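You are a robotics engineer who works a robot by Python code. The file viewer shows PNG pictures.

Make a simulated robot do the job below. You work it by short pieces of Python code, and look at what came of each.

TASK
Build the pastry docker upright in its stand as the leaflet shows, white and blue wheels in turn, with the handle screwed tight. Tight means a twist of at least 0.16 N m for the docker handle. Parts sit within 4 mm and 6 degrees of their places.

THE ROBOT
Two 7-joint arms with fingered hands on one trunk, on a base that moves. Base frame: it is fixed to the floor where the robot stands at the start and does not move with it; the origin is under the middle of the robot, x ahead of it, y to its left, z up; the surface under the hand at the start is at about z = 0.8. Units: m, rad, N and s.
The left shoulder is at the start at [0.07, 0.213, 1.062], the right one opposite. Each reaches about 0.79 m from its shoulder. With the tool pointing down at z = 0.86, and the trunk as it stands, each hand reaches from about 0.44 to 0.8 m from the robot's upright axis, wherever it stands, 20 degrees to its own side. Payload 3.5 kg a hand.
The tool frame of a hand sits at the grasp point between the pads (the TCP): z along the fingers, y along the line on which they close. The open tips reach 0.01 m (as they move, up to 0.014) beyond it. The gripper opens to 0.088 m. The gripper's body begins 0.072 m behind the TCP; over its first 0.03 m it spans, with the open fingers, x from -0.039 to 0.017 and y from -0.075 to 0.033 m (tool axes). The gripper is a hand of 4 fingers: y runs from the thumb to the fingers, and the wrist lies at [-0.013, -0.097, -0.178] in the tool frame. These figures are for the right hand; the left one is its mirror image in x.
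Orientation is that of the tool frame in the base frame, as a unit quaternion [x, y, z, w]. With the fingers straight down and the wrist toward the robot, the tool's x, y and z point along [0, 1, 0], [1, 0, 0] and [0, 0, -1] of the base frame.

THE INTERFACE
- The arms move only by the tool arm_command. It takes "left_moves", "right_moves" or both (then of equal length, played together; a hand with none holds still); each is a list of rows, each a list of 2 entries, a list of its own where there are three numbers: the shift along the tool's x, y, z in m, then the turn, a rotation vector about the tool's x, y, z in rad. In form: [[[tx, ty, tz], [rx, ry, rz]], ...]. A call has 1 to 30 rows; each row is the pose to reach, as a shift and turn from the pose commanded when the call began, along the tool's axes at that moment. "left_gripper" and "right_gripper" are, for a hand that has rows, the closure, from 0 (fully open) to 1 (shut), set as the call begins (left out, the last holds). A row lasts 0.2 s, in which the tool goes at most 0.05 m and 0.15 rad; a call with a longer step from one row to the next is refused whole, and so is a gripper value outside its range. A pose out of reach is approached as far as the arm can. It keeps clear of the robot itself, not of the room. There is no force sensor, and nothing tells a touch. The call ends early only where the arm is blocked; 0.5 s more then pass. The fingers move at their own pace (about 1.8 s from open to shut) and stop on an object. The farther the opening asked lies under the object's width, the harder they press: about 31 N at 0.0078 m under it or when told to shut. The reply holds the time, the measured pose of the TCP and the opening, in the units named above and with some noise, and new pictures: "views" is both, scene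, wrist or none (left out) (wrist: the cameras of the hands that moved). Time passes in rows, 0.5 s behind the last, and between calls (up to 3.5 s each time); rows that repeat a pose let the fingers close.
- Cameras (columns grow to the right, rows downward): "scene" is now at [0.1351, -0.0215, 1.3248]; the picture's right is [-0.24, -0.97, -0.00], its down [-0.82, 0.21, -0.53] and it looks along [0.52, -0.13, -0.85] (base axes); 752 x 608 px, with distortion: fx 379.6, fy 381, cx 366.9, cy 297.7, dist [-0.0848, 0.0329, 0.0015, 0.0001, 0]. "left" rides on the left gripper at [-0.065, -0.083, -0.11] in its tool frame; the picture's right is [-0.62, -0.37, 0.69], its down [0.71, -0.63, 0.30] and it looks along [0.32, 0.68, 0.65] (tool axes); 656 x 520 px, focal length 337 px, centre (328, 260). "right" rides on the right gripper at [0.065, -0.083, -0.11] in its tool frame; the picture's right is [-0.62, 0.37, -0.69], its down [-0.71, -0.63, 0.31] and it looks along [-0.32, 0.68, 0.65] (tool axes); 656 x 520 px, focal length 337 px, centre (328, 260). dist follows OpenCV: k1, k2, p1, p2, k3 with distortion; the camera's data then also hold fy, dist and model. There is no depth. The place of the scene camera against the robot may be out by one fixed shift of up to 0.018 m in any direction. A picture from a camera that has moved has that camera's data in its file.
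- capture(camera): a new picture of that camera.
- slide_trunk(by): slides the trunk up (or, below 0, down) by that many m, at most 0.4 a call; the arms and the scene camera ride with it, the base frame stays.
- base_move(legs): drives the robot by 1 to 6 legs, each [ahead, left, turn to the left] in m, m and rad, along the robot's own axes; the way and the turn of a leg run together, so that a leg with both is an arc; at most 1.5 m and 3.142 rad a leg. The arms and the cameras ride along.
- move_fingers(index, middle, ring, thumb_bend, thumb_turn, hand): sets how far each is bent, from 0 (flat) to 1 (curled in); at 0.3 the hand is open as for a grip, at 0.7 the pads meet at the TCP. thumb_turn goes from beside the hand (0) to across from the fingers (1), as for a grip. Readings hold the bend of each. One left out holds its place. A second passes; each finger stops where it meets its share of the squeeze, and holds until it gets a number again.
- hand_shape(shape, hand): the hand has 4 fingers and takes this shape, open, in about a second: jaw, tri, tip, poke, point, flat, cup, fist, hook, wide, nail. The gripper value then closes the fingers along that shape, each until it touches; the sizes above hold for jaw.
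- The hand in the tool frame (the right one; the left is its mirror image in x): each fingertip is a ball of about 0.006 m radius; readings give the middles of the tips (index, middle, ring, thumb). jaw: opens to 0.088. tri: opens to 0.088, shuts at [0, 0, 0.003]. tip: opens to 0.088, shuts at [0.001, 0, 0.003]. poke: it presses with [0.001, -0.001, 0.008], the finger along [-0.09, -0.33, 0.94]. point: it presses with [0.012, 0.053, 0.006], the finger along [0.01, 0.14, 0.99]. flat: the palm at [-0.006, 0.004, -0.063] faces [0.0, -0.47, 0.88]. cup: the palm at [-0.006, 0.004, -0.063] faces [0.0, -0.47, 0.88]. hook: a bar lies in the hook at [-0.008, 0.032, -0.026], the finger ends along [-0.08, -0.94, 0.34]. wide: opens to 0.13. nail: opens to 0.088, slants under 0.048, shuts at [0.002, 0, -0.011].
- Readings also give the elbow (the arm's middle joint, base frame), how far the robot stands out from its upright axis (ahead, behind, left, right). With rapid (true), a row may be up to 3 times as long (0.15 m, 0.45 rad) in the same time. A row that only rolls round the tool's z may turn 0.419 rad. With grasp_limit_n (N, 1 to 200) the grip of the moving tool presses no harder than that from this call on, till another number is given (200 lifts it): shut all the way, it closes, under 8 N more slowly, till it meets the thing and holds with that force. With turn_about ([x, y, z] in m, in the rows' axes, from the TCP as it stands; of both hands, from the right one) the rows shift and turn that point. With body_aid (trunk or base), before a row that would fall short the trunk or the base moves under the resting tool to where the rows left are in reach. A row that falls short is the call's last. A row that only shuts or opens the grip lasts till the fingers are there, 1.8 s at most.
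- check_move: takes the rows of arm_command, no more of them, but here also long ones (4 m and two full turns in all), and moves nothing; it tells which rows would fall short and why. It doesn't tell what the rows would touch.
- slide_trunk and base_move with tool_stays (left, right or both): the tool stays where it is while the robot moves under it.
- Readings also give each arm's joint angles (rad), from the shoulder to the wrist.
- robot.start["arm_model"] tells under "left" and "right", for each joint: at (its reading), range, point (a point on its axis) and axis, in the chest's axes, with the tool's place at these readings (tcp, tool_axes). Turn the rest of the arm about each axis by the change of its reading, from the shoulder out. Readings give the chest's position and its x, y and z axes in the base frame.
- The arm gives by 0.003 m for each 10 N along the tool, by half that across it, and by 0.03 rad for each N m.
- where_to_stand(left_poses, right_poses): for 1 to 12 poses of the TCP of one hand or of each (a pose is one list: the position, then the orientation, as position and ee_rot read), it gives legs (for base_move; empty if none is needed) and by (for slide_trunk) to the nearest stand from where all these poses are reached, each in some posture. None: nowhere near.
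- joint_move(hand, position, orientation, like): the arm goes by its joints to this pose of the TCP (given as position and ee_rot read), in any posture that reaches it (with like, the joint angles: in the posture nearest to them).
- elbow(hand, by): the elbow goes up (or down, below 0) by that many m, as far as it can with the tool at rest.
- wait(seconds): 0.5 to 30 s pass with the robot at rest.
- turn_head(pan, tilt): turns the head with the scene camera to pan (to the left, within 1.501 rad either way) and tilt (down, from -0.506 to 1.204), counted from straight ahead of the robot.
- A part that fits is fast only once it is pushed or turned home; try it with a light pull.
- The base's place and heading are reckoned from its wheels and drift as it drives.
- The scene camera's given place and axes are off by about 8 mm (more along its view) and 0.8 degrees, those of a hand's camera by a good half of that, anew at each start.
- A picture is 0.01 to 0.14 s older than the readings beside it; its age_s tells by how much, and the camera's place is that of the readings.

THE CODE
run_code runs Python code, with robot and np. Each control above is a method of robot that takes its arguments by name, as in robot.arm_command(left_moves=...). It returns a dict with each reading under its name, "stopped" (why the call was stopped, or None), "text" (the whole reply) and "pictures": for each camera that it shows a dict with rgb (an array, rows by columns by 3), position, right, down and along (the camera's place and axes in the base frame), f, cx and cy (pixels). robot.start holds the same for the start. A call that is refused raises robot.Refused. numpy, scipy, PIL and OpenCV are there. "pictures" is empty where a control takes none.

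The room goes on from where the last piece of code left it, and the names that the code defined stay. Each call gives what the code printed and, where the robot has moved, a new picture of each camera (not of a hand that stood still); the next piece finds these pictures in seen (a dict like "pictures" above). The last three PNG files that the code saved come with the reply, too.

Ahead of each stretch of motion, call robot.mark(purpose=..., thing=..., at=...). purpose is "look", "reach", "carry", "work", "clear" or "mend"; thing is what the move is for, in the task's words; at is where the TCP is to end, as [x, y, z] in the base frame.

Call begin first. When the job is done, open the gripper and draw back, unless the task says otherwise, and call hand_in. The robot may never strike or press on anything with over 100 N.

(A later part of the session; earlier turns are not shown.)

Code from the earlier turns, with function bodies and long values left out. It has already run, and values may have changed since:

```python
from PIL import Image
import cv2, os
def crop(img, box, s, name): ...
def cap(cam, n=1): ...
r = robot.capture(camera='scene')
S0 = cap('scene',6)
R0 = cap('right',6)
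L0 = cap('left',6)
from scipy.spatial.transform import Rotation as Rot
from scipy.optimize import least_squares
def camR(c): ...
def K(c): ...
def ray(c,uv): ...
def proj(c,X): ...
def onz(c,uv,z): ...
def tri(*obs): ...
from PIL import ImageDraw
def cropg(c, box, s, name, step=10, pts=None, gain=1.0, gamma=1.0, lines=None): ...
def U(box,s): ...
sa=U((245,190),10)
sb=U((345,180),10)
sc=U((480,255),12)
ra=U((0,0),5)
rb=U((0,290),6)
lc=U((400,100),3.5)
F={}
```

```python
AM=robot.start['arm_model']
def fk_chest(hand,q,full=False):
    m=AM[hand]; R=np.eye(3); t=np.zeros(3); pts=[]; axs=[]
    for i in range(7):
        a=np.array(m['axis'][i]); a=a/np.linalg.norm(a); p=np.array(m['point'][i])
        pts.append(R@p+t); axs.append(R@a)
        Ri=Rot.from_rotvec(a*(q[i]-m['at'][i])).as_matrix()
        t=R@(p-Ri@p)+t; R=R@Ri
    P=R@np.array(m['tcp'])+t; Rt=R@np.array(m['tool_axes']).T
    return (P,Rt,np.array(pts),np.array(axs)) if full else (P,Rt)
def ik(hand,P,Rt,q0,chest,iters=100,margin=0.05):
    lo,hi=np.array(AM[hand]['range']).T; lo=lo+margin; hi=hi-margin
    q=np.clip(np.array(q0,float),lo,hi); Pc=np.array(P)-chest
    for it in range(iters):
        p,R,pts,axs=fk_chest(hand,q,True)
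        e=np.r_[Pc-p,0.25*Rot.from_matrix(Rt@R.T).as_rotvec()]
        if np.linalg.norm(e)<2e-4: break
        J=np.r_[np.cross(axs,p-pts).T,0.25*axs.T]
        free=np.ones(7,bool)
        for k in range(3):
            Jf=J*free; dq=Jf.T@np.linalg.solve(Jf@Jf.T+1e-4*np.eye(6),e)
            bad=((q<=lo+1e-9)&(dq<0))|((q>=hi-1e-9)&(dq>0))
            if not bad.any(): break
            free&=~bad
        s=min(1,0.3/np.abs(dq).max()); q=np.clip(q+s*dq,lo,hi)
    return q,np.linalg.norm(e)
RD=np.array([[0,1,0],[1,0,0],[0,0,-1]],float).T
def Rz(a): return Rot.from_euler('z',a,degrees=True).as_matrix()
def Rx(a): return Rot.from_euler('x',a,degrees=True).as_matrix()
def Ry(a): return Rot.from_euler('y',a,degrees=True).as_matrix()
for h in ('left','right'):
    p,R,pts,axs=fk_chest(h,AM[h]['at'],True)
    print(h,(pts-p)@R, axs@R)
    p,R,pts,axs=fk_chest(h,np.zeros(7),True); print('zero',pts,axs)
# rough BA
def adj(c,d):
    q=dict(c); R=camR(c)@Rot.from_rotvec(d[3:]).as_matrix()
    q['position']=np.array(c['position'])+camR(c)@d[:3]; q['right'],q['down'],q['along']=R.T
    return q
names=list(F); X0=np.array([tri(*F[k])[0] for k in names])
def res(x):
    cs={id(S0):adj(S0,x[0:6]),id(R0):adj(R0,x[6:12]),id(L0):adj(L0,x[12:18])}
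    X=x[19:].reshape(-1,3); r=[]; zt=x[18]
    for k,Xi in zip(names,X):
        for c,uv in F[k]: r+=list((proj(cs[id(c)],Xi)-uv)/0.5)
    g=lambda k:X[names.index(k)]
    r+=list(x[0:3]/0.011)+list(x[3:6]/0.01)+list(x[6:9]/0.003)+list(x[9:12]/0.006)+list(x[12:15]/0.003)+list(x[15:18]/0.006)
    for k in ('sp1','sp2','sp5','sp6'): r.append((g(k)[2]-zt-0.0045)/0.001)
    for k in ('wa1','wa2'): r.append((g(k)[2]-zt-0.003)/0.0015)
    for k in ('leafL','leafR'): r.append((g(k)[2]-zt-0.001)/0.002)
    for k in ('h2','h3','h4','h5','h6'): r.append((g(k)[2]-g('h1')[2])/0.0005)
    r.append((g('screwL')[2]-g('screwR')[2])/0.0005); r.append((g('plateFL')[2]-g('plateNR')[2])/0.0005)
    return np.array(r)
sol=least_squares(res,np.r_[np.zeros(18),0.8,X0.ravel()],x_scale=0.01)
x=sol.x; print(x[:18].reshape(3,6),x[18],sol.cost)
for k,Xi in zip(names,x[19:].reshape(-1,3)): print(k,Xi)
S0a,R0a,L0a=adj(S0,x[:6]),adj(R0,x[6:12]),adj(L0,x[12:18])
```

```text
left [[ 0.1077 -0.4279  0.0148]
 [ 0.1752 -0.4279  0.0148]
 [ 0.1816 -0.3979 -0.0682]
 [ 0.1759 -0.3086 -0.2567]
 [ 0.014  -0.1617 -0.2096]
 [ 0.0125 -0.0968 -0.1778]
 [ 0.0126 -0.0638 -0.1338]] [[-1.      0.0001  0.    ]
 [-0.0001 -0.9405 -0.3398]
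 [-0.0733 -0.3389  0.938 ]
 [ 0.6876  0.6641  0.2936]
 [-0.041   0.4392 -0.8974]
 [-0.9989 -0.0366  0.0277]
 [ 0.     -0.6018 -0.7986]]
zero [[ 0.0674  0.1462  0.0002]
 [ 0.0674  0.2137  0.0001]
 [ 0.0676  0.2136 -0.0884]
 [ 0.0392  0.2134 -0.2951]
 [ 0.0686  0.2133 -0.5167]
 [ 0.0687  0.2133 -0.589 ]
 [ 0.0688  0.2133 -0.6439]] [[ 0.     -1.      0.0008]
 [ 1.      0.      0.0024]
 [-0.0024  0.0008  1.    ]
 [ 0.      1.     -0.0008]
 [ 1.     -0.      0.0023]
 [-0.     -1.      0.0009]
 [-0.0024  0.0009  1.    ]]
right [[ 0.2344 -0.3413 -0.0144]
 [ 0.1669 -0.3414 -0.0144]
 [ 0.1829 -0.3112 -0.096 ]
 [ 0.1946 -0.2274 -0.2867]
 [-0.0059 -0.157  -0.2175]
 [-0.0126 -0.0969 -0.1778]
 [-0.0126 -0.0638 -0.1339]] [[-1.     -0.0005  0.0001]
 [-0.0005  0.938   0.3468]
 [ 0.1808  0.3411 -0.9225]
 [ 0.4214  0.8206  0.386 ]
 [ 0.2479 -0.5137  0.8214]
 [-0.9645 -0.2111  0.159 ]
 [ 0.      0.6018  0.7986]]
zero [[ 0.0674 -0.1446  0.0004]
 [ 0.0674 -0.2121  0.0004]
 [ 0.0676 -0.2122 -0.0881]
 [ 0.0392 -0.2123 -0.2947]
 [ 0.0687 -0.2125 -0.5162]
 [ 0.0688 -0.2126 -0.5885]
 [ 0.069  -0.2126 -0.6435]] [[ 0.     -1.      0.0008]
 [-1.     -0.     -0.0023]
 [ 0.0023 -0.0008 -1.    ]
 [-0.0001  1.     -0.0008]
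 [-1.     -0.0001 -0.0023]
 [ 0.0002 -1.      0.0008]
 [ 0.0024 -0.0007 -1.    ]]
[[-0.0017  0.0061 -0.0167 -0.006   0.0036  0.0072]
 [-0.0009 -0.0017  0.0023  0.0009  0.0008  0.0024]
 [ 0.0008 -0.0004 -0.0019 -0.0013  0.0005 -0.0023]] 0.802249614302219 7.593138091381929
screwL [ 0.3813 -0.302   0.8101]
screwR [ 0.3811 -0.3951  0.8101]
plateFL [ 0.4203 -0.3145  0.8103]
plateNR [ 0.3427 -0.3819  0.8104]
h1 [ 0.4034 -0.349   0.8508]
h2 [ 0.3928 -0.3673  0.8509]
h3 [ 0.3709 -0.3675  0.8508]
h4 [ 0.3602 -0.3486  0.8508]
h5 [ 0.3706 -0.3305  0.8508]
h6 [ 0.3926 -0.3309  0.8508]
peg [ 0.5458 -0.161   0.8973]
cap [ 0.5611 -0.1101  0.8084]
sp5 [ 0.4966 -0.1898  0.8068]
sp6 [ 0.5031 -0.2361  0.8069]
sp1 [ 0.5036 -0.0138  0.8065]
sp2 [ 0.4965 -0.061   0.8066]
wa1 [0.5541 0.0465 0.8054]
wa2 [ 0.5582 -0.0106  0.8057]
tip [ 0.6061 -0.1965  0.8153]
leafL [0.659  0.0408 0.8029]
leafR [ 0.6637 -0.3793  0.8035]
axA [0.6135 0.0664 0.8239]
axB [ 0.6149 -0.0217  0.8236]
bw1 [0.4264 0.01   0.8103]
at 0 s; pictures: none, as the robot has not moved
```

```python
def ortho(c,x0,x1,y0,y1,z,res,name=None,grid=0.02,gain=1.0,gamma=1.0,pts=None):
    xs=np.arange(x1,x0,-res); ys=np.arange(y1,y0,-res)
    YY,XX=np.meshgrid(ys,xs)
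    uv=proj(c,np.c_[XX.ravel(),YY.ravel(),np.full(XX.size,z)]).reshape(len(xs),len(ys),2).astype(np.float32)
    a=cv2.remap(np.asarray(c['rgb'],np.float32),uv[...,0],uv[...,1],cv2.INTER_CUBIC)
    a=255*np.clip(a*gain/255,0,1)**gamma
    im=Image.fromarray(a.astype(np.uint8)); d=ImageDraw.Draw(im)
    if grid:
        for gx in np.arange(np.ceil(x0/grid)*grid,x1,grid):
            v=(x1-gx)/res; d.line([(0,v),(8,v)],fill=(255,255,0)); d.text((10,v-5),'%.3f'%gx,fill=(255,255,0))
        for gy in np.arange(np.ceil(y0/grid)*grid,y1,grid):
            u=(y1-gy)/res; d.line([(u,0),(u,8)],fill=(255,255,0)); d.text((u-12,10),'%.3f'%gy,fill=(255,255,0))
    if pts is not None:
        for p in np.atleast_2d(pts):
            u=(y1-p[1])/res; v=(x1-p[0])/res; d.ellipse([u-1.5,v-1.5,u+1.5,v+1.5],fill=(0,255,0))
    if name: im.save(name)
    return im
ortho(S0a,0.26,0.70,-0.48,0.22,0.807,0.0005,'a.png',grid=0.04)
ortho(R0a,0.35,0.415,-0.38,-0.315,0.8508,0.00008,'b.png',grid=0.005)
ortho(L0a,0.38,0.66,-0.22,0.1,0.807,0.00025,'c.png',grid=0.02)
parts0={'w1':(311.5,361.5),'b2':(360.5,349.7),'b3':(408,338),'w4':(457.5,326),'b1':(303.3,318),'w2':(349,307.7),'b4':(393.7,297.6),'w3':(437,287.6),'s7':(229,373)}
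for k,v in parts0.items(): print(k,onz(S0a,v,0.809))
```

```text
w1 [0.3514 0.0095 0.809 ]
b2 [ 0.3516 -0.0655  0.809 ]
b3 [ 0.3522 -0.1408  0.809 ]
w4 [ 0.3522 -0.2224  0.809 ]
b1 [0.427  0.0091 0.809 ]
w2 [ 0.4271 -0.0653  0.809 ]
b4 [ 0.4273 -0.1403  0.809 ]
w3 [ 0.428  -0.2158  0.809 ]
s7 [0.3635 0.1312 0.809 ]
at 0 s; pictures: a.png, b.png, c.png
```

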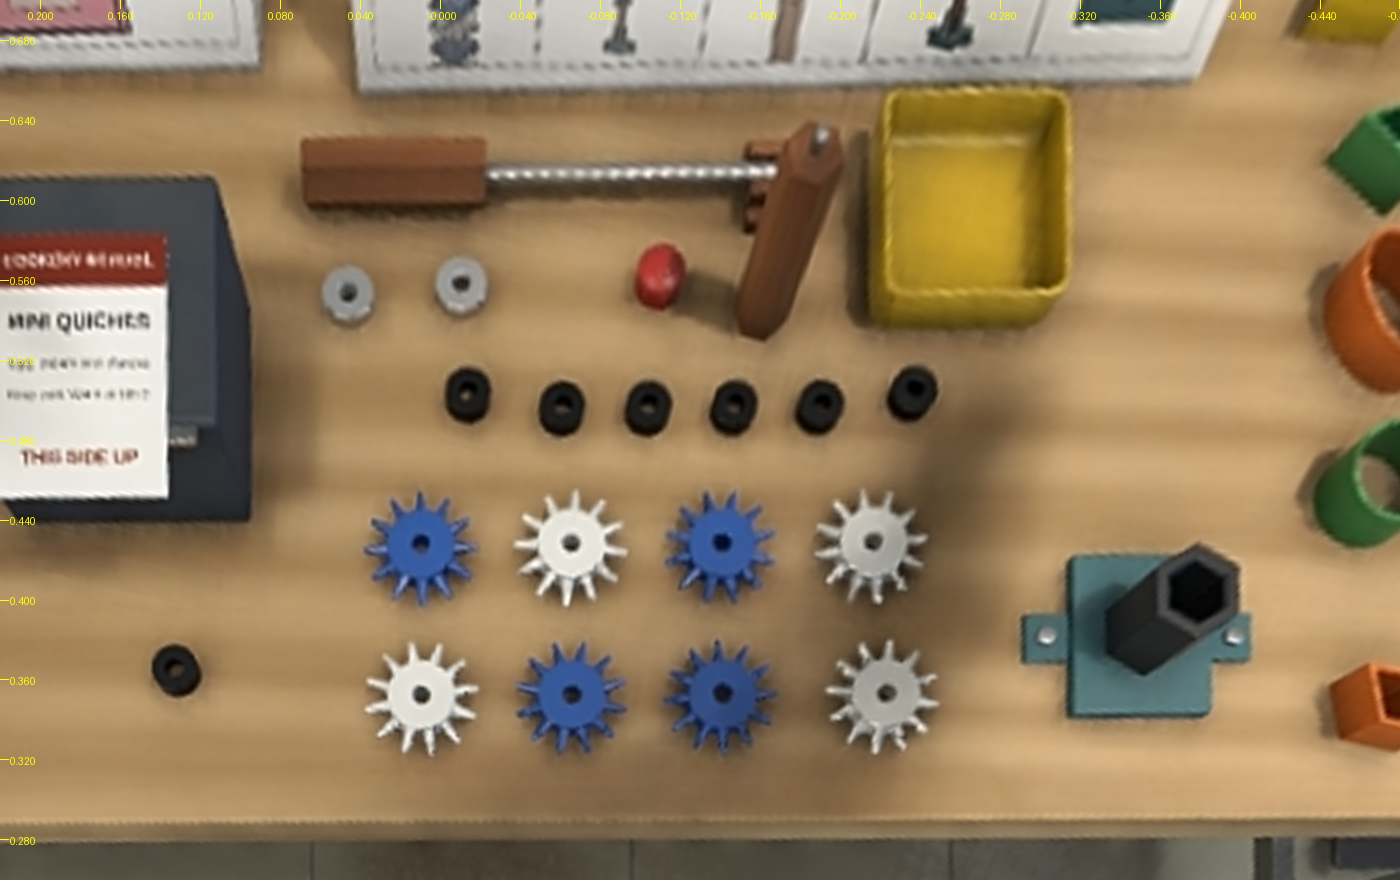

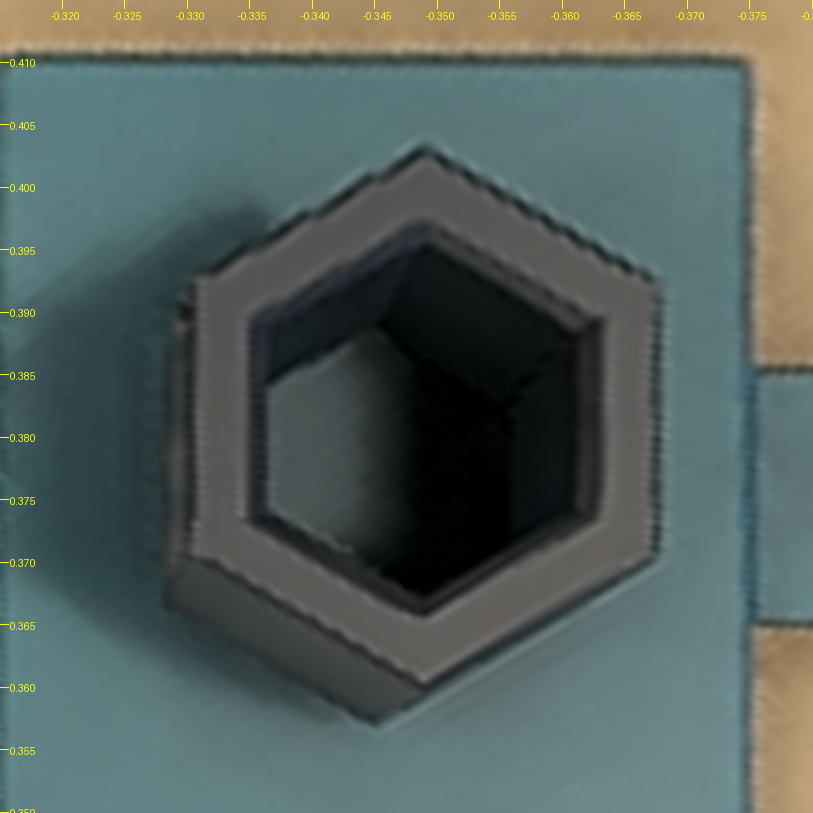

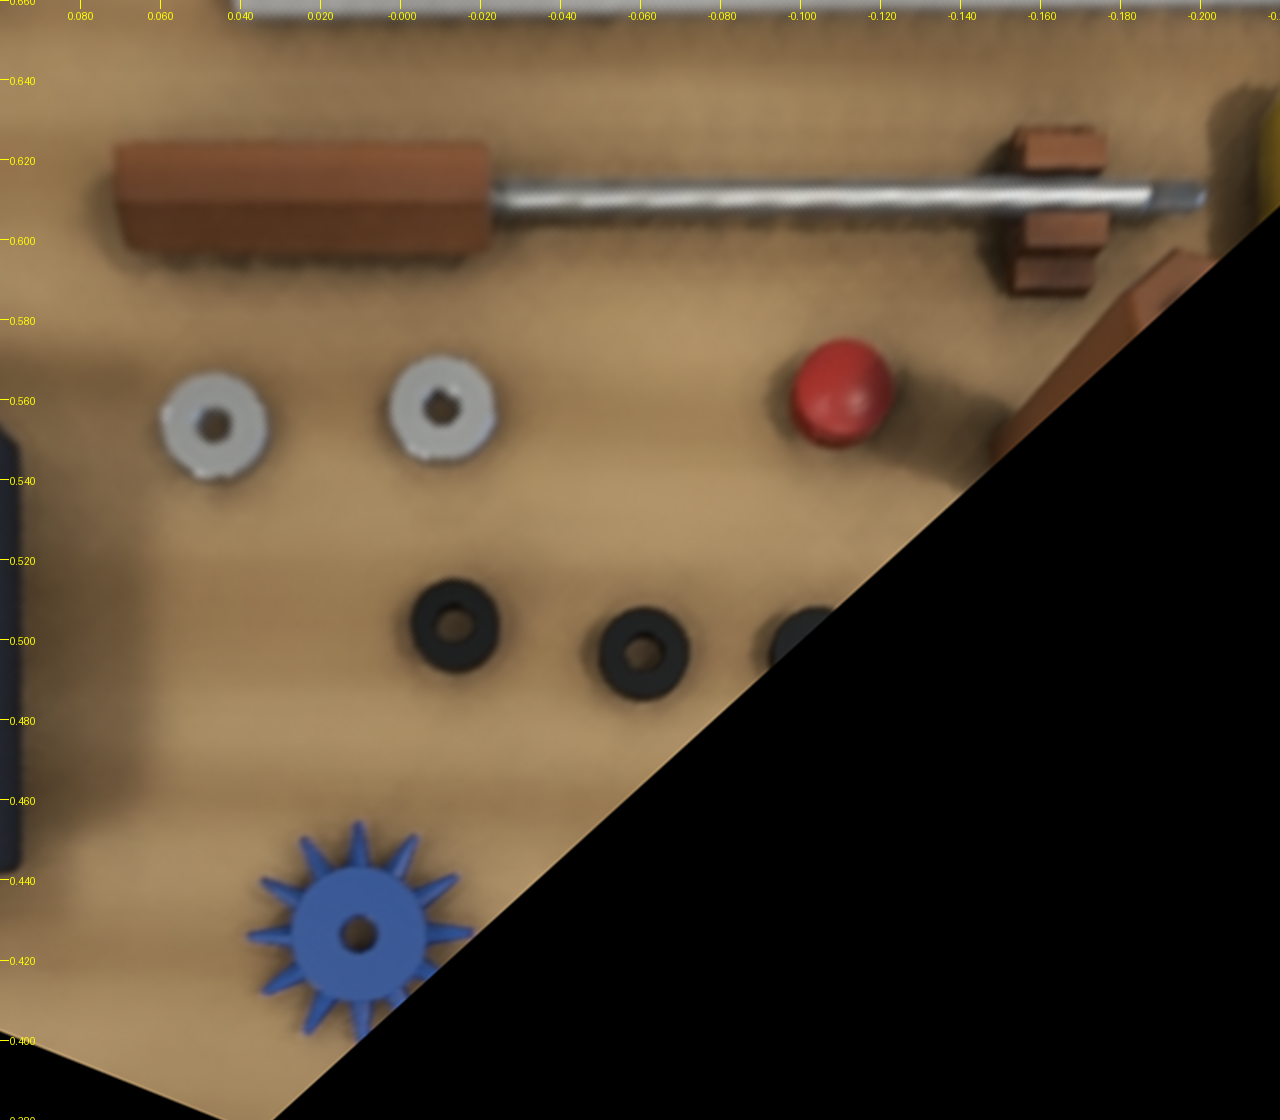

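```python
import time
rng=np.random.default_rng(0)
def swivel_solutions(hand,P,Rt,chest,n=12):
    lo,hi=np.array(AM[hand]['range']).T; out=[]
    seeds=[np.array(AM[hand]['at'])]
    s=1 if hand=='left' else -1
    for j1 in (0.3,1.0,1.8):
        for j2 in (0.3,0.9):
            for j3 in (-1,0,1):
                seeds.append(np.array([j1,j2,j3,1.5,0,0,0]))
    for q0 in seeds[:n+7]:
        q,e=ik(hand,P,Rt,q0,chest,iters=40)
        if e<1e-3: out.append(q)
    return out
def marg(hand,q):
    lo,hi=np.array(AM[hand]['range']).T
    return np.minimum(q-lo,hi-q).min()
t=time.time()
for dz in (0,0.1,0.2):
  for bx,by in ((0,0),(-0.06,-0.15)):
    ch=np.array([bx,by,1.0613+dz]); print('---',dz,bx,by)
    for nm,h,P,Rt in [('axpick','left',(0.607,0,0.815),RD),('axins','left',(0.382,-0.349,0.885),Rx(-90)@RD),('axins60','left',(0.382,-0.349,0.885),Rz(60)@Rx(-90)@RD),
                      ('w4','right',(0.352,-0.222,0.815),RD),('w1','right',(0.352,0.01,0.815),Rz(30)@RD),('s7','right',(0.363,0.131,0.815),Rz(60)@RD),('wa1','right',(0.554,0.046,0.815),Rz(30)@RD),
                      ('top','right',(0.382,-0.349,1.08),RD),('top30','right',(0.382,-0.349,1.08),Rz(30)@RD),('cap','right',(0.382,-0.349,1.17),RD)]:
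        so=swivel_solutions(h,P,Rt,ch,3)
        if so:
            q=max(so,key=lambda q:marg(h,q)); print(nm,len(so),np.round(q,2),round(marg(h,q),2),'elbow',np.round(fk_chest(h,q,True)[2][3]+ch,2))
        else: print(nm,'none')
print(time.time()-t)
```

```text
--- 0 0 0
axpick 10 [ 1.79  0.03  1.15  1.23  1.02  0.26 -0.36] 0.43 elbow [0.36 0.2  1.12]
axins 8 [ 0.72 -0.24  1.57  1.41 -0.53  0.48 -1.  ] 0.16 elbow [0.25 0.11 0.85]
axins60 none
w4 none
w1 10 [1.8  0.22 1.35 2.36 1.31 0.6  0.03] 0.15 elbow [ 0.35 -0.25  1.12]
s7 10 [ 1.79  0.07  1.32  1.96  0.83  0.36 -0.79] 0.47 elbow [ 0.36 -0.2   1.12]
wa1 10 [ 1.8   0.16  1.19  1.49  0.8   0.22 -0.76] 0.56 elbow [ 0.36 -0.23  1.12]
top 7 [ 2.9  -0.3  -1.15  2.12 -1.07 -0.46 -0.22] 0.07 elbow [ 0.15 -0.15  1.34]
top30 7 [ 2.82 -0.07 -1.18  1.9  -1.39 -0.59 -0.52] 0.08 elbow [ 0.17 -0.22  1.34]
cap 7 [ 2.88 -0.29 -1.31  1.77 -1.38 -0.61  0.11] 0.08 elbow [ 0.15 -0.16  1.34]
--- 0 -0.06 -0.15
axpick 10 [ 1.91  0.25  0.76  1.19  0.65 -0.   -0.5 ] 0.65 elbow [0.29 0.12 1.14]
axins 8 [ 0.92  0.27  1.53  1.79 -0.47  0.45 -0.75] 0.67 elbow [0.24 0.11 0.88]
axins60 none
w4 9 [2.09 0.2  1.   2.3  1.19 0.48 0.47] 0.22 elbow [ 0.27 -0.4   1.19]
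w1 10 [ 1.72 -0.17  1.42  1.66  1.2   0.49 -0.3 ] 0.23 elbow [ 0.29 -0.28  1.1 ]
s7 none
wa1 none
top 3 [ 2.74  0.75  1.1   2.04  1.31 -0.29 -0.33] 0.16 elbow [ 0.11 -0.54  1.27]
top30 10 [ 2.73  0.9   1.04  1.97  1.09 -0.45 -0.89] 0.24 elbow [ 0.1  -0.58  1.24]
cap 3 [ 2.86  0.6   1.07  1.72  1.39 -0.5  -0.54] 0.07 elbow [ 0.09 -0.51  1.31]
--- 0.1 0 0
axpick 9 [ 1.49  0.04  1.25  1.08  0.91  0.48 -0.58] 0.44 elbow [0.36 0.2  1.13]
axins 8 [ 0.62 -0.3   1.44  1.05 -0.62  0.21 -0.88] 0.1 elbow [0.22 0.1  0.94]
axins60 none
w4 10 [ 1.32  1.17  1.28  2.45  0.89  1.04 -0.63] 0.07 elbow [ 0.2  -0.47  1.12]
w1 10 [ 1.59  0.2   1.09  2.19  1.01  0.89 -0.24] 0.32 elbow [ 0.36 -0.24  1.15]
s7 10 [ 1.41  0.1   1.31  1.82  0.75  0.57 -1.14] 0.5 elbow [ 0.36 -0.21  1.11]
wa1 10 [ 1.48  0.16  1.26  1.35  0.7   0.4  -1.01] 0.56 elbow [ 0.36 -0.23  1.13]
top 7 [ 2.72 -0.23 -1.11  2.33 -1.   -0.15 -0.45] 0.17 elbow [ 0.2  -0.17  1.42]
top30 7 [ 2.71 -0.   -1.1   2.14 -1.18 -0.38 -0.85] 0.26 elbow [ 0.2  -0.24  1.42]
cap 7 [ 2.88 -0.3  -1.15  2.14 -1.06 -0.43 -0.25] 0.08 elbow [ 0.15 -0.15  1.44]
--- 0.1 -0.06 -0.15
axpick 10 [ 1.49  0.33  1.22  0.99  0.72  0.28 -0.91] 0.73 elbow [0.29 0.13 1.13]
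axins 8 [ 0.75  0.2   1.46  1.5  -0.57  0.18 -0.78] 0.61 elbow [0.21 0.1  0.94]
axins60 none
w4 10 [ 1.95 -0.06  0.64  2.14  0.87  0.69  0.5 ] 0.34 elbow [ 0.29 -0.33  1.25]
w1 10 [ 1.39 -0.15  1.36  1.53  1.05  0.74 -0.57] 0.25 elbow [ 0.29 -0.29  1.11]
s7 none
wa1 none
top 4 [ 2.57  0.81  1.02  2.27  1.19 -0.01 -0.18] 0.25 elbow [ 0.14 -0.56  1.34]
top30 10 [ 2.59  1.    0.93  2.18  0.95 -0.18 -0.86] 0.33 elbow [ 0.12 -0.6   1.31]
cap 3 [ 2.72  0.76  1.09  2.07  1.3  -0.26 -0.31] 0.17 elbow [ 0.11 -0.55  1.37]
--- 0.2 0 0
axpick 10 [ 1.28 -0.08  1.11  0.77  0.66  0.43 -0.7 ] 0.33 elbow [0.34 0.17 1.16]
axins none
axins60 none
w4 10 [ 1.68  0.15 -0.07  2.16 -0.31  1.1  -0.37] 0.36 elbow [ 0.36 -0.26  1.26]
w1 10 [ 1.27  0.3   0.98  1.95  0.44  1.01 -0.92] 0.57 elbow [ 0.34 -0.28  1.16]
s7 10 [ 1.28  0.03  1.05  1.59  0.38  0.55 -1.34] 0.43 elbow [ 0.35 -0.2   1.16]
wa1 10 [ 1.31  0.06  1.08  1.09  0.44  0.35 -1.1 ] 0.46 elbow [ 0.35 -0.2   1.17]
top 10 [ 1.84  1.62  1.61  2.39  1.32  0.23 -0.82] 0.12 elbow [ 0.08 -0.51  1.27]
top30 10 [ 2.48  0.14 -1.    2.21 -1.12 -0.12 -1.08] 0.31 elbow [ 0.26 -0.28  1.48]
cap 7 [ 2.7  -0.22 -1.1   2.34 -1.   -0.11 -0.47] 0.17 elbow [ 0.2  -0.17  1.52]
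--- 0.2 -0.06 -0.15
axpick 10 [ 1.27  0.15  1.1   0.61  0.49  0.15 -0.96] 0.55 elbow [0.29 0.08 1.16]
axins 8 [ 0.61  0.04  1.41  1.   -0.67 -0.12 -0.68] 0.44 elbow [0.17 0.05 1.02]
axins60 none
w4 10 [1.47 0.18 0.8  1.86 0.87 0.94 0.06] 0.58 elbow [ 0.3  -0.39  1.21]
w1 10 [ 1.23 -0.19  1.13  1.32  0.67  0.74 -0.79] 0.21 elbow [ 0.27 -0.28  1.16]
s7 none
wa1 none
top 10 [ 2.34  0.79  0.88  2.34  1.06  0.33 -0.14] 0.17 elbow [ 0.18 -0.56  1.4 ]
top30 10 [ 1.68  1.15  1.69  2.24  1.17  0.18 -1.01] 0.28 elbow [ 0.15 -0.62  1.28]
cap 4 [ 2.55  0.81  1.    2.28  1.18  0.02 -0.17] 0.23 elbow [ 0.14 -0.56  1.44]
3.142850399017334
at 0 s; pictures: none, as the robot has not moved
```

```python
def ik_best(hand,P,Rt,q0,chest,iters=40):
    # IK with null-space push to the joint middles
    lo,hi=np.array(AM[hand]['range']).T
    q,e=ik(hand,P,Rt,q0,chest,iters=iters,margin=0.02)
    if e>1e-3: return q,e
    for it in range(25):
        p,R,pts,axs=fk_chest(hand,q,True)
        J=np.r_[np.cross(axs,p-pts).T,0.25*axs.T]; n=np.linalg.svd(J)[2][-1]
        g=np.exp(-(q-lo)/0.2)-np.exp(-(hi-q)/0.2)
        s=n@g/ (np.abs(n*n)@(np.exp(-(q-lo)/0.2)+np.exp(-(hi-q)/0.2)))*0.2
        if abs(s)<0.01: break
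        q2,e2=ik(hand,P,Rt,q+n*np.clip(s,-0.15,0.15),chest,iters=6,margin=0.02)
        if e2>1e-3: break
        q,e=q2,e2
    return q,e
t=time.time()
qR=np.array([1.6,0.5,1.0,1.9,0.8,0.5,-0.5]); qL=np.array([1.3,0.2,1.1,1,0.6,0.3,-0.7]); qL2=np.array([0.7,0.1,1.4,1.2,-0.6,0.1,-0.7])
for dz in (0.12,0.19):
 for bx in (-0.04,-0.08,-0.12):
  for by in (0,-0.05,-0.1):
    ch=np.array([bx,by,1.0613+dz]); s=''
    for nm,h,P,Rts,q0 in [('axp','left',(0.607,0,0.815),[RD],qL),('axi','left',(0.382,-0.349,0.885),[Rx(-90)@RD],qL2),
                      ('w4','right',(0.352,-0.222,0.815),[Rz(30)@RD],qR),('s7','right',(0.363,0.131,0.815),[Rz(60)@RD],qR),('wa1','right',(0.554,0.046,0.815),[Rz(45)@RD],qR),
                      ('top','right',(0.382,-0.349,1.09),[Rz(30)@RD],qR),('cap','right',(0.382,-0.349,1.17),[Rz(30)@RD],qR),('cap-30','right',(0.382,-0.349,1.15),[Rz(-30)@RD],qR),('cap90','right',(0.382,-0.349,1.15),[Rz(90)@RD],qR)]:
        q,e=ik_best(h,P,Rts[0],q0,ch)
        s+=' %s %s'%(nm,'%.2f'%marg(h,q) if e<1e-3 else '----')
    print(dz,bx,by,s)
print(time.time()-t)
```

```text
0.12 -0.04 0  axp 0.39 axi 0.03 w4 0.32 s7 0.52 wa1 0.50 top 0.14 cap 0.05 cap-30 0.02 cap90 0.18
0.12 -0.04 -0.05  axp 0.54 axi 0.25 w4 0.29 s7 0.37 wa1 0.33 top 0.23 cap 0.13 cap-30 0.06 cap90 0.24
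0.12 -0.04 -0.1  axp 0.64 axi 0.43 w4 0.29 s7 0.21 wa1 0.06 top 0.30 cap 0.21 cap-30 0.10 cap90 0.34
0.12 -0.08 0  axp ---- axi ---- w4 0.45 s7 0.50 wa1 0.32 top 0.28 cap 0.20 cap-30 0.10 cap90 0.31
0.12 -0.08 -0.05  axp 0.21 axi 0.20 w4 0.42 s7 0.35 wa1 0.07 top 0.35 cap 0.25 cap-30 0.13 cap90 0.33
0.12 -0.08 -0.1  axp 0.46 axi 0.40 w4 0.43 s7 0.17 wa1 ---- top 0.41 cap 0.31 cap-30 0.16 cap90 0.39
0.12 -0.12 0  axp ---- axi ---- w4 0.59 s7 0.46 wa1 ---- top 0.42 cap 0.32 cap-30 0.18 cap90 0.49
0.12 -0.12 -0.05  axp ---- axi 0.12 w4 0.57 s7 0.30 wa1 ---- top 0.47 cap 0.36 cap-30 0.20 cap90 0.44
0.12 -0.12 -0.1  axp ---- axi 0.34 w4 0.58 s7 0.09 wa1 ---- top 0.51 cap 0.40 cap-30 0.23 cap90 0.47
0.19 -0.04 0  axp 0.27 axi ---- w4 0.50 s7 0.52 wa1 0.40 top 0.29 cap 0.13 cap-30 0.11 cap90 0.27
0.19 -0.04 -0.05  axp 0.46 axi 0.10 w4 0.48 s7 0.37 wa1 0.15 top 0.33 cap 0.21 cap-30 0.16 cap90 0.36
0.19 -0.04 -0.1  axp 0.60 axi 0.32 w4 0.48 s7 0.19 wa1 ---- top 0.24 cap 0.30 cap-30 0.16 cap90 0.48
0.19 -0.08 0  axp ---- axi ---- w4 0.63 s7 0.48 wa1 ---- top 0.42 cap 0.27 cap-30 0.20 cap90 0.39
0.19 -0.08 -0.05  axp ---- axi ---- w4 0.60 s7 0.32 wa1 ---- top 0.48 cap 0.33 cap-30 0.24 cap90 0.44
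0.19 -0.08 -0.1  axp 0.19 axi 0.25 w4 0.61 s7 0.11 wa1 ---- top 0.40 cap 0.40 cap-30 0.27 cap90 0.52
0.19 -0.12 0  axp ---- axi ---- w4 0.77 s7 0.42 wa1 ---- top 0.55 cap 0.41 cap-30 0.29 cap90 0.55
0.19 -0.12 -0.05  axp ---- axi ---- w4 0.74 s7 0.23 wa1 ---- top 0.59 cap 0.45 cap-30 0.31 cap90 0.53
0.19 -0.12 -0.1  axp ---- axi 0.12 w4 0.75 s7 ---- wa1 ---- top 0.57 cap 0.49 cap-30 0.34 cap90 0.58
1.3186020851135254
at 0 s; pictures: none, as the robot has not moved
```

```python
t=time.time(); out=[]
def evalstand(bx,by,th,dz,items):
    Rb=Rz(th); ch=np.array([0,0,1.0613+dz]); ms=[]
    for nm,h,P,Rt,q0 in items:
        q,e=ik_best(h,Rb.T@(np.array(P)-[bx,by,0]),Rb.T@Rt,q0,ch)
        ms.append(marg(h,q) if e<1e-3 else -1)
    return ms
items=[('axp','left',(0.607,0,0.815),RD,qL),('axi','left',(0.382,-0.349,0.885),Rx(-90)@RD,qL2),
 ('w4','right',(0.352,-0.222,0.815),Rz(30)@RD,qR),('s7','right',(0.363,0.131,0.815),Rz(50)@RD,qR),('wa1','right',(0.554,0.046,0.815),Rz(30)@RD,qR),
 ('top','right',(0.382,-0.349,1.10),Rz(30)@RD,qR),('cap','right',(0.382,-0.349,1.17),Rz(30)@RD,qR)]
for dz in (0.08,0.13,0.18):
 for bx in (-0.02,-0.05,-0.08,-0.11):
  for by in (0.03,0,-0.03,-0.06,-0.09):
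   for th in (-16,-8,0,8):
    ms=evalstand(bx,by,th,dz,items); out.append((min(ms[:-1]),dz,bx,by,th,np.round(ms,2)))
out.sort(key=lambda o:-o[0])
for o in out[:20]: print(o)
print(time.time()-t)
```

```text
(np.float64(0.25576751451860086), 0.08, -0.02, 0, -8, array([0.56, 0.26, 0.26, 0.33, 0.34, 0.27, 0.21]))
(np.float64(0.24521608925337876), 0.13, -0.05, -0.06, 0, array([0.53, 0.27, 0.34, 0.32, 0.25, 0.27, 0.19]))
(np.float64(0.24188946134298153), 0.08, -0.05, 0, -8, array([0.54, 0.25, 0.36, 0.33, 0.24, 0.36, 0.28]))
(np.float64(0.23926685944059314), 0.08, -0.02, -0.03, -8, array([0.63, 0.37, 0.24, 0.24, 0.24, 0.3 , 0.23]))
(np.float64(0.2326989632890209), 0.13, -0.02, -0.09, 0, array([0.66, 0.4 , 0.25, 0.23, 0.23, 0.24, 0.16]))
(np.float64(0.21432977127845157), 0.13, -0.02, -0.03, -8, array([0.67, 0.31, 0.35, 0.28, 0.21, 0.37, 0.28]))
(np.float64(0.20884290726986035), 0.18, -0.02, -0.06, 0, array([0.58, 0.21, 0.39, 0.35, 0.29, 0.24, 0.16]))
(np.float64(0.20692031560466062), 0.08, -0.05, -0.06, 0, array([0.52, 0.32, 0.23, 0.29, 0.29, 0.21, 0.14]))
(np.float64(0.2061318985358247), 0.08, -0.02, 0.03, -16, array([0.61, 0.29, 0.39, 0.29, 0.21, 0.46, 0.34]))
(np.float64(0.1939977032687952), 0.13, -0.02, 0, -8, array([0.61, 0.19, 0.37, 0.37, 0.32, 0.34, 0.25]))
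(np.float64(0.18656172689819916), 0.13, -0.02, -0.06, 0, array([0.6 , 0.3 , 0.25, 0.33, 0.35, 0.19, 0.1 ]))
(np.float64(0.1832464069214806), 0.08, -0.08, -0.03, 0, array([0.21, 0.18, 0.35, 0.38, 0.27, 0.25, 0.2 ]))
(np.float64(0.17235478589825792), 0.13, -0.05, 0, -8, array([0.59, 0.17, 0.47, 0.35, 0.19, 0.43, 0.34]))
(np.float64(0.16482081818664332), 0.13, -0.02, 0.03, -16, array([0.65, 0.22, 0.49, 0.32, 0.16, 0.53, 0.43]))
(np.float64(0.16223987636635326), 0.08, -0.05, -0.09, 0, array([0.58, 0.43, 0.24, 0.2 , 0.16, 0.25, 0.18]))
(np.float64(0.15919520522087893), 0.08, -0.05, -0.03, 0, array([0.46, 0.21, 0.24, 0.38, 0.39, 0.16, 0.1 ]))
(np.float64(0.15844893710610633), 0.18, -0.02, -0.09, 0, array([0.65, 0.33, 0.39, 0.24, 0.16, 0.19, 0.22]))
(np.float64(0.14198622398169936), 0.13, -0.05, -0.03, 0, array([0.44, 0.14, 0.35, 0.41, 0.36, 0.22, 0.14]))
(np.float64(0.13740309891989977), 0.08, -0.02, 0.03, -8, array([0.49, 0.14, 0.29, 0.42, 0.43, 0.24, 0.19]))
(np.float64(0.13654426866241653), 0.18, -0.02, -0.03, -8, array([0.71, 0.22, 0.48, 0.3 , 0.14, 0.4 , 0.34]))
12.027100324630737
at 0 s; pictures: none, as the robot has not moved
```

```python
import pickle
VIEWS=[]   # (camera name, picture dict, epoch, tag)
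def keep(name,c,tag):
    c['name']=name; c['epoch']=EPOCH; c['tag']=tag; VIEWS.append(c); return c
EPOCH=0
for n,c in (('scene',S0),('right',R0),('left',L0)): keep(n,c,'start')
def show(r,keys=('left','right')):
    print('t',r.get('time_s'),'stopped',r.get('stopped'))
    for h in keys:
        print(h,r[h+'_position'],r[h+'_ee_rot'],'w',r[h+'_gripper_width'],r[h+'_shape'],'q',r[h+'_joint angles'],'elb',r[h+'_elbow'])
    print('base',r['robot x, y, heading'],'chest',r['chest position'],r['trunk travel left (down, up)'])
robot.mark(purpose='reach',thing='axle',at=[0.607,0.0,0.816])
r=robot.slide_trunk(by=0.11); show(r)
S1=keep('scene',cap('scene',3),'up'); R1=keep('right',cap('right',3),'up'); L1=keep('left',cap('left',3),'up')
r=robot.base_move(legs=[[-0.04,-0.012,-0.14]]); show(r); print(r['text'])
EPOCH=1
S2=keep('scene',cap('scene',3),'based'); R2=keep('right',cap('right',3),'based'); L2=keep('left',cap('left',3),'based')
for q in (S1,R1,L1,S2,R2,L2): print({a:b for a,b in q.items() if a in('position','right','down','along','age_s')})
```

```text
t 1.9 stopped None
left [0.5003, 0.0366, 1.1847] [0.707, 0.707, -0.001, -0.002] w 0.0875 jaw q [2.798, 0.073, 0.808, 1.73, 0.789, -0.471, 0.047] elb [0.1863, 0.2134, 1.4409]
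right [0.4142, -0.3807, 1.1561] [0.708, 0.707, -0.001, -0.002] w 0.0876 jaw q [2.789, -0.183, -1.127, 2.049, -1.026, -0.356, -0.267] elb [0.1835, -0.1839, 1.443]
base [0.0031, -0.0024, 0.006] chest [0.0034, -0.0016, 1.1717] [-0.735, 0.105]
t 3.5 stopped None
left [0.4583, -0.0424, 1.1856] [0.756, 0.655, 0.0, -0.001] w 0.0875 jaw q [2.796, 0.072, 0.806, 1.728, 0.789, -0.471, 0.045] elb [0.1741, 0.1748, 1.4438]
right [0.3135, -0.444, 1.1561] [0.755, 0.656, 0.001, -0.001] w 0.0876 jaw q [2.787, -0.18, -1.127, 2.046, -1.026, -0.356, -0.265] elb [0.1156, -0.2189, 1.445]
base [-0.0456, -0.0089, -0.145] chest [-0.0382, -0.0108, 1.1717] [-0.735, 0.105]
time_s: 3.5
left_position: [0.4583, -0.0424, 1.1856]
left_ee_rot: [0.756, 0.655, 0.0, -0.001]
left_gripper_width: 0.0875
left_shape: jaw
left_bend: [0.3, 0.3, 0.3, 0.3, 0.97]
left_fingertips: [[-0.0045, 0.0493, 0.0015], [0.0089, 0.0502, 0.003], [0.0233, 0.0498, 0.0], [-0.0002, -0.0497, 0.0009]]
left_joint angles: [2.796, 0.072, 0.806, 1.728, 0.789, -0.471, 0.045]
left_elbow: [0.1741, 0.1748, 1.4438]
right_position: [0.3135, -0.444, 1.1561]
right_ee_rot: [0.755, 0.656, 0.001, -0.001]
right_gripper_width: 0.0876
right_shape: jaw
right_bend: [0.3, 0.3, 0.3, 0.3, 0.97]
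right_fingertips: [[0.0048, 0.0486, 0.0017], [-0.0087, 0.0502, 0.0028], [-0.0223, 0.0498, 0.0004], [-0.0003, -0.049, 0.0012]]
right_joint angles: [2.787, -0.18, -1.127, 2.046, -1.026, -0.356, -0.265]
right_elbow: [0.1156, -0.2189, 1.445]
trunk travel left (down, up): [-0.735, 0.105]
robot x, y, heading: [-0.0456, -0.0089, -0.145]
stands out: [0.563, 0.265, 0.28, 0.438]
chest position: [-0.0382, -0.0108, 1.1717]
chest axes: [[0.99, -0.1408, -0.0012], [0.1408, 0.99, 0.0012], [0.001, -0.0014, 1.0]]
head pan, tilt: [-0.246, 1.007]
{'position': array([ 0.1358, -0.0216,  1.4347]), 'right': array([-0.2427, -0.9701, -0.0001]), 'down': array([-0.8215,  0.2056, -0.5319]), 'along': array([ 0.516 , -0.129 , -0.8468]), 'age_s': 0.045}
{'position': array([ 0.3327, -0.3148,  1.2671]), 'right': array([ 0.3717, -0.6198,  0.6911]), 'down': array([-0.6296, -0.7154, -0.3029]), 'along': array([ 0.6823, -0.3224, -0.6562]), 'age_s': 0.032}
{'position': array([ 0.4171, -0.0287,  1.2954]), 'right': array([-0.3701, -0.6183, -0.6933]), 'down': array([-0.6307,  0.7152, -0.3012]), 'along': array([ 0.6821,  0.3258, -0.6546]), 'age_s': 0.041}
{'position': array([ 0.0884, -0.0495,  1.4349]), 'right': array([-0.377 , -0.9262, -0.0009]), 'down': array([-0.7835,  0.3195, -0.533 ]), 'along': array([ 0.4939, -0.2002, -0.8461]), 'age_s': 0.035}
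{'position': array([ 0.2419, -0.367 ,  1.2667]), 'right': array([ 0.2788, -0.6675,  0.6905]), 'down': array([-0.7245, -0.6181, -0.305 ]), 'along': array([ 0.6305, -0.4152, -0.6559]), 'age_s': 0.021}
{'position': array([ 0.367 , -0.0964,  1.2947]), 'right': array([-0.4533, -0.5603, -0.6932]), 'down': array([-0.5233,  0.7968, -0.302 ]), 'along': array([ 0.7216,  0.2259, -0.6544]), 'age_s': 0.031}
at 4 s; pictures: scene, right, left
```

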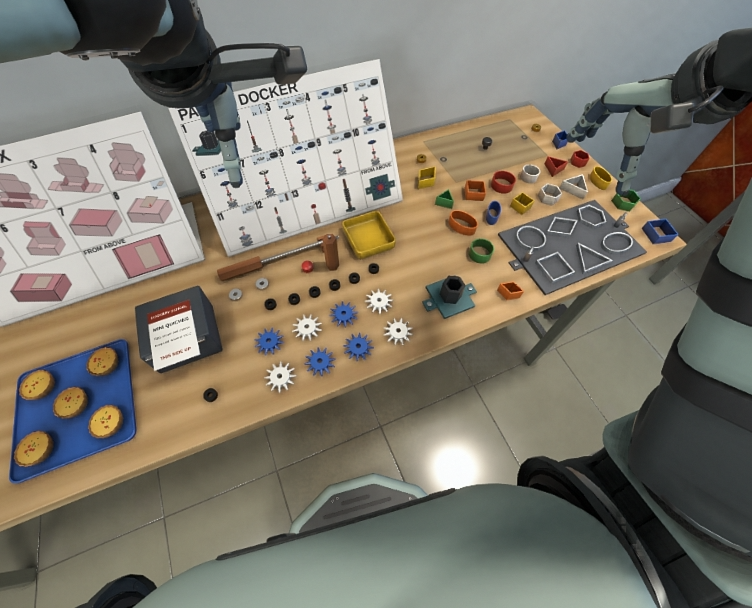

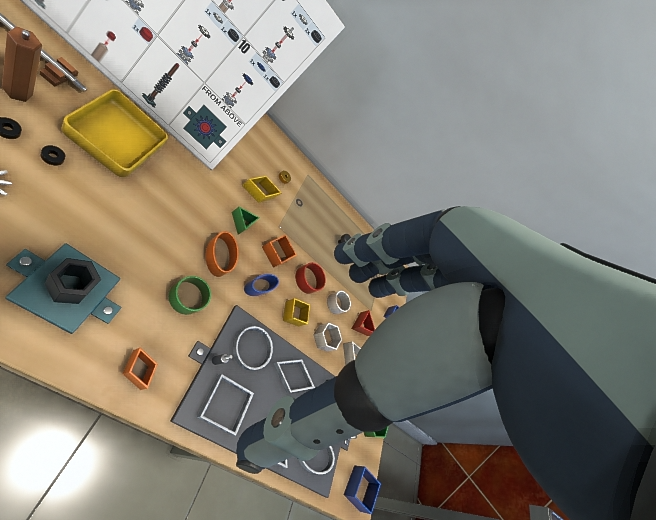

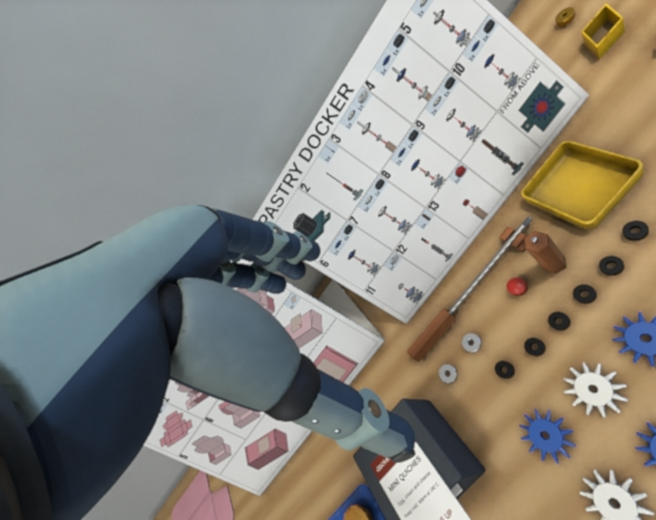

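```python
from scipy.ndimage import map_coordinates, gaussian_filter
from scipy.sparse import lil_matrix
G={}   # name -> value ; prior sigma in GS, prior mean in G0
GS={}; G0={}
def par(k,v,s): G[k]=float(v); G0[k]=float(v); GS[k]=s
for n,s3,sr,v in (('scene',0.012,0.012,x[0:6]),('right',0.003,0.006,x[6:12]),('left',0.003,0.006,x[12:18])):
    for i in range(6): par(f'm_{n}{i}',0,s3 if i<3 else sr); G[f'm_{n}{i}']=v[i]
for i,s in enumerate((0.006,0.006,0.015)): par(f'e0_{i}',0,s)
par('zt',0.801,0.01)
OBJ={}
def addobj(k,typ,xy,**kw):
    OBJ[k]=dict(typ=typ,gone=1e9,**kw); par(k+'x',xy[0],0.05); par(k+'y',xy[1],0.05)
for k,uv in dict(s1=(309.4,277.6),s2=(337.3,275),s3=(361.8,269.8),s4=(385.8,264.5),s5=(409.3,259.5),s6=(432.9,251.3),s7=(229,373)).items(): addobj(k,'sp',onz(S0a,uv,0.806)[:2])
addobj('wa1','wa',(0.5541,0.0465)); addobj('wa2','wa',(0.5582,-0.0106))
for k,uv in parts0.items():
    if k!='s7': addobj(k,'wh',onz(S0a,uv,0.809)[:2])
addobj('st','st',(0.3818,-0.349)); par('sta',0,0.05)
par('spR',0.011,0.002); par('spH',0.010,0.003); par('waR',0.013,0.002); par('waH',0.005,0.003); par('whr',0.005,0.001); par('whH',0.008,0.003); par('whR',0.017,0.002)
par('stH',0.05,0.01); par('stR',0.0214,0.002); par('plH',0.006,0.003); par('plX',0.04,0.003); par('plY',0.035,0.003)
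def vcam(c,g=G):
    d=np.array([g[f"m_{c['name']}{i}"] for i in range(6)])
    vid=c.get('vid')
    if vid is not None and f'v{vid}_0' in g: d=d+np.array([g[f'v{vid}_{i}'] for i in range(6)])
    q=adj(c,d)
    e=c['epoch']
    if f'e{e}_0' in g:
        T=Rot.from_rotvec([0,0,g[f'e{e}_2']]).as_matrix(); piv=np.array([0.4,-0.2,0])
        q['position']=T@(q['position']-piv)+piv+[g[f'e{e}_0'],g[f'e{e}_1'],0]
        for a in('right','down','along'): q[a]=T@q[a]
    return q
def circ(cx,cy,z,r,a): return np.c_[cx+r*np.cos(a),cy+r*np.sin(a),np.broadcast_to(z,a.shape)]
def geom(k,S,g):
    # S: rows (kind, t) -> 3D points
    o=OBJ[k]; t=o['typ']; kind=S[:,0].astype(int); a=S[:,1]; zt=g['zt']
    if t in GEOM: return GEOM[t](k,kind,a,g)
    cx,cy=g[k+'x'],g[k+'y']
    if t in('sp','wa'): return circ(cx,cy,zt+g[t+'H']*(kind==1),g[t+'R'],a)
    if t=='wh': return circ(cx,cy,zt+g['whH'],np.where(kind==1,g['whr'],g['whR']),a)
    if t=='st':
        i=np.floor(a).astype(int); f=(a-i)[:,None]
        hx=np.array([[np.cos(j*np.pi/3),np.sin(j*np.pi/3)] for j in range(8)])*g['stR']
        pl=np.array([[1,1],[-1,1],[-1,-1],[1,-1]]*2)*[g['plX'],g['plY']]
        p=np.where((kind==1)[:,None],hx[i]*(1-f)+hx[i+1]*f,pl[i]*(1-f)+pl[i+1]*f)
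        c_,s_=np.cos(g['sta']),np.sin(g['sta'])
        return np.c_[cx+c_*p[:,0]-s_*p[:,1],cy+s_*p[:,0]+c_*p[:,1],zt+np.where(kind==1,g['stH'],g['plH'])]
GEOM={}; SAMP={}
def samples(k,c):
    t=OBJ[k]['typ']
    if t in SAMP: return SAMP[t](k,c)
    d=c['position'][:2]-[G[k+'x'],G[k+'y']]; ac=np.arctan2(d[1],d[0])
    if t in('sp','wa'):
        a=np.linspace(0,2*np.pi,24,endpoint=False); near=np.cos(a-ac)*np.linalg.norm(d)>G[t+'R']
        return np.c_[~near,a].astype(float)
    if t=='wh':
        a=np.linspace(0,2*np.pi,20,endpoint=False); return np.c_[np.ones(20),a]
    if t=='st':
        S=[(1,i+f) for i in range(6) for f in np.linspace(0.2,0.8,5)]
        for i,nrm in enumerate(([0,1],[-1,0],[0,-1],[1,0])):
            if d@nrm<0.04:
                S+=[(0,i+f) for f in ((0.08,0.16,0.24,0.76,0.84,0.92) if i%2==0 else (0.1,0.2,0.3,0.7,0.8,0.9))]
        return np.array(S,float)
def edge_search(c,uv,nrm,w,thr=6):
    if 'sm' not in c: c['sm']=gaussian_filter(np.asarray(c['rgb'],np.float32),(0.5,0.5,0))
    s=np.arange(-w-1,w+1.01,0.25)
    pts=uv[:,None,:]+s[None,:,None]*nrm[:,None,:]
    prof=np.stack([map_coordinates(c['sm'][...,ch],[pts[...,1],pts[...,0]],order=1,mode='nearest') for ch in range(3)],-1)
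    gr=np.linalg.norm(prof[:,4:]-prof[:,:-4],axis=-1); s2=s[2:-2]
    gr=gaussian_filter(gr,(0,1.2))
    j=(gr*np.exp(-0.5*(s2/(1.5*w))**2)).argmax(1); ok=(j>0)&(j<len(s2)-1); j=np.clip(j,1,len(s2)-2); i=np.arange(len(uv))
    for it in range(3):
        j=np.clip(j+(gr[i,j+1]>gr[i,j]).astype(int)-(gr[i,j-1]>gr[i,j]).astype(int),1,len(s2)-2)
    a,b,cc=gr[i,j-1],gr[i,j],gr[i,j+1]; off=s2[j]+0.25*np.clip(0.5*(a-cc)/(a-2*b+cc-1e-9),-1,1)
    H,W=c['rgb'].shape[:2]
    ok&=(b>thr)&(uv[:,0]>4)&(uv[:,0]<W-5)&(uv[:,1]>4)&(uv[:,1]<H-5)
    return uv+off[:,None]*nrm,ok
def handmask(c):
    # the robot's own hand in a hand camera: rough polygon
    m=np.zeros(c['rgb'].shape[:2],np.uint8)
    if c['name']=='scene': return m
    poly=np.array([(656,280),(460,195),(325,215),(290,270),(290,350),(225,430),(235,490),(290,480),(495,400),(500,520),(656,520)])
    if c['name']=='left': poly[:,0]=656-poly[:,0]
    cv2.fillPoly(m,[poly.astype(np.int32)],1); return m
def measure(c,w,only=None):
    q=vcam(c); M=[]; hm=handmask(c); H,W=hm.shape
    for k,o in OBJ.items():
        if c['vid']>=o['gone'] or c['vid']<o.get('born',-1) or k in c.get('skip',()): continue
        if only is not None and k not in only: continue
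        S=samples(k,q)
        if S is None or len(S)<2: continue
        X=geom(k,S,G)
        if ((X-q['position'])@q['along']).min()<0.03: continue
        uv=proj(q,X); t=proj(q,geom(k,S+[0,1e-3],G))-uv; t/=np.linalg.norm(t,axis=1)[:,None]; n=np.c_[-t[:,1],t[:,0]]
        m,ok=edge_search(c,uv,n,w)
        ui=np.clip(np.round(uv).astype(int),0,[W-1,H-1])
        if not o.get('nomask'): ok&=hm[ui[:,1],ui[:,0]]==0
        if ok.sum()>=max(4,0.5*len(S)): M.append((k,S[ok],m[ok],n[ok]))
    c['M']=M; return M
def vres(c,g):
    q=vcam(c,g); sig=0.5 if c['name']!='left' else 0.6
    if not c['M']: return np.zeros(0)
    X=np.concatenate([geom(k,S,g) for k,S,m,n in c['M']]); m=np.concatenate([a[2] for a in c['M']]); n=np.concatenate([a[3] for a in c['M']])
    return ((proj(q,X)-m)*n).sum(1)/sig
def deps(c):
    ks=[f"m_{c['name']}{i}" for i in range(6)]+[f"v{c['vid']}_{i}" for i in range(6)]+[f"e{c['epoch']}_{i}" for i in range(3)]+['zt']
    for k,*_ in c['M']:
        t=OBJ[k]['typ']; ks+=[p for p in G if p.startswith(k) and p[len(k):] in('x','y','z','a','p','q')]+SHARED.get(t,[])
    return [k for k in dict.fromkeys(ks) if k in G]
SHARED={'sp':['spR','spH'],'wa':['waR','waH'],'wh':['whr','whH','whR'],'st':['stH','stR','plH','plX','plY']}
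def regviews():
    for i,c in enumerate(VIEWS):
        if 'vid' not in c:
            c['vid']=i
            for j in range(6): par(f'v{i}_{j}',0,0.0005 if j<3 else 0.0015)
def solve(views,free=None,iters=4):
    global COV,KEYS
    keys=[k for k in G if free is None or free(k)]; idx={k:i for i,k in enumerate(keys)}
    for it in range(iters):
        A=np.diag([1/GS[k]**2 for k in keys]); b=np.array([(G0[k]-G[k])/GS[k]**2 for k in keys]); tot=[]
        for c in views:
            r=vres(c,G)
            if len(r)==0: continue
            ks=[k for k in deps(c) if k in idx]; J=np.zeros((len(r),len(ks)))
            for j,k in enumerate(ks):
                G[k]+=1e-5; J[:,j]=(vres(c,G)-r)/1e-5; G[k]-=1e-5
            w=1/(1+(r/1.2)**2); ii=[idx[k] for k in ks]
            A[np.ix_(ii,ii)]+=J.T@(J*w[:,None]); b[ii]-=J.T@(r*w); tot.append(r)
        d=np.linalg.solve(A,b)
        for k,v in zip(keys,d): G[k]+=v
    COV=np.linalg.inv(A); KEYS=idx
    return np.median(np.abs(np.concatenate(tot)))
def sd(k): return np.sqrt(COV[KEYS[k],KEYS[k]])
def overlay(c,box,s,name,**kw):
    q=vcam(c); pts=[proj(q,geom(k,S,G)) for k,S,m,n in c['M']]
    return cropg(c,box,s,name,step=20,pts=np.concatenate(pts) if pts else None,**kw)
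regviews()
V0=VIEWS[:6]
for w in (3,2,1.5):
    for c in V0: measure(c,w)
    print(solve(V0))
for c in VIEWS[6:]: measure(c,3)
overlay(VIEWS[6],(190,220,490,420),4,'a.png'); overlay(VIEWS[7],(0,100,200,350),4,'b.png'); overlay(VIEWS[8],(420,200,656,520),3,'c.png')
```

```text
0.23669190808276178
0.2529898851599687
0.2419177085872112
at 4 s; pictures: a.png, b.png, c.png
```

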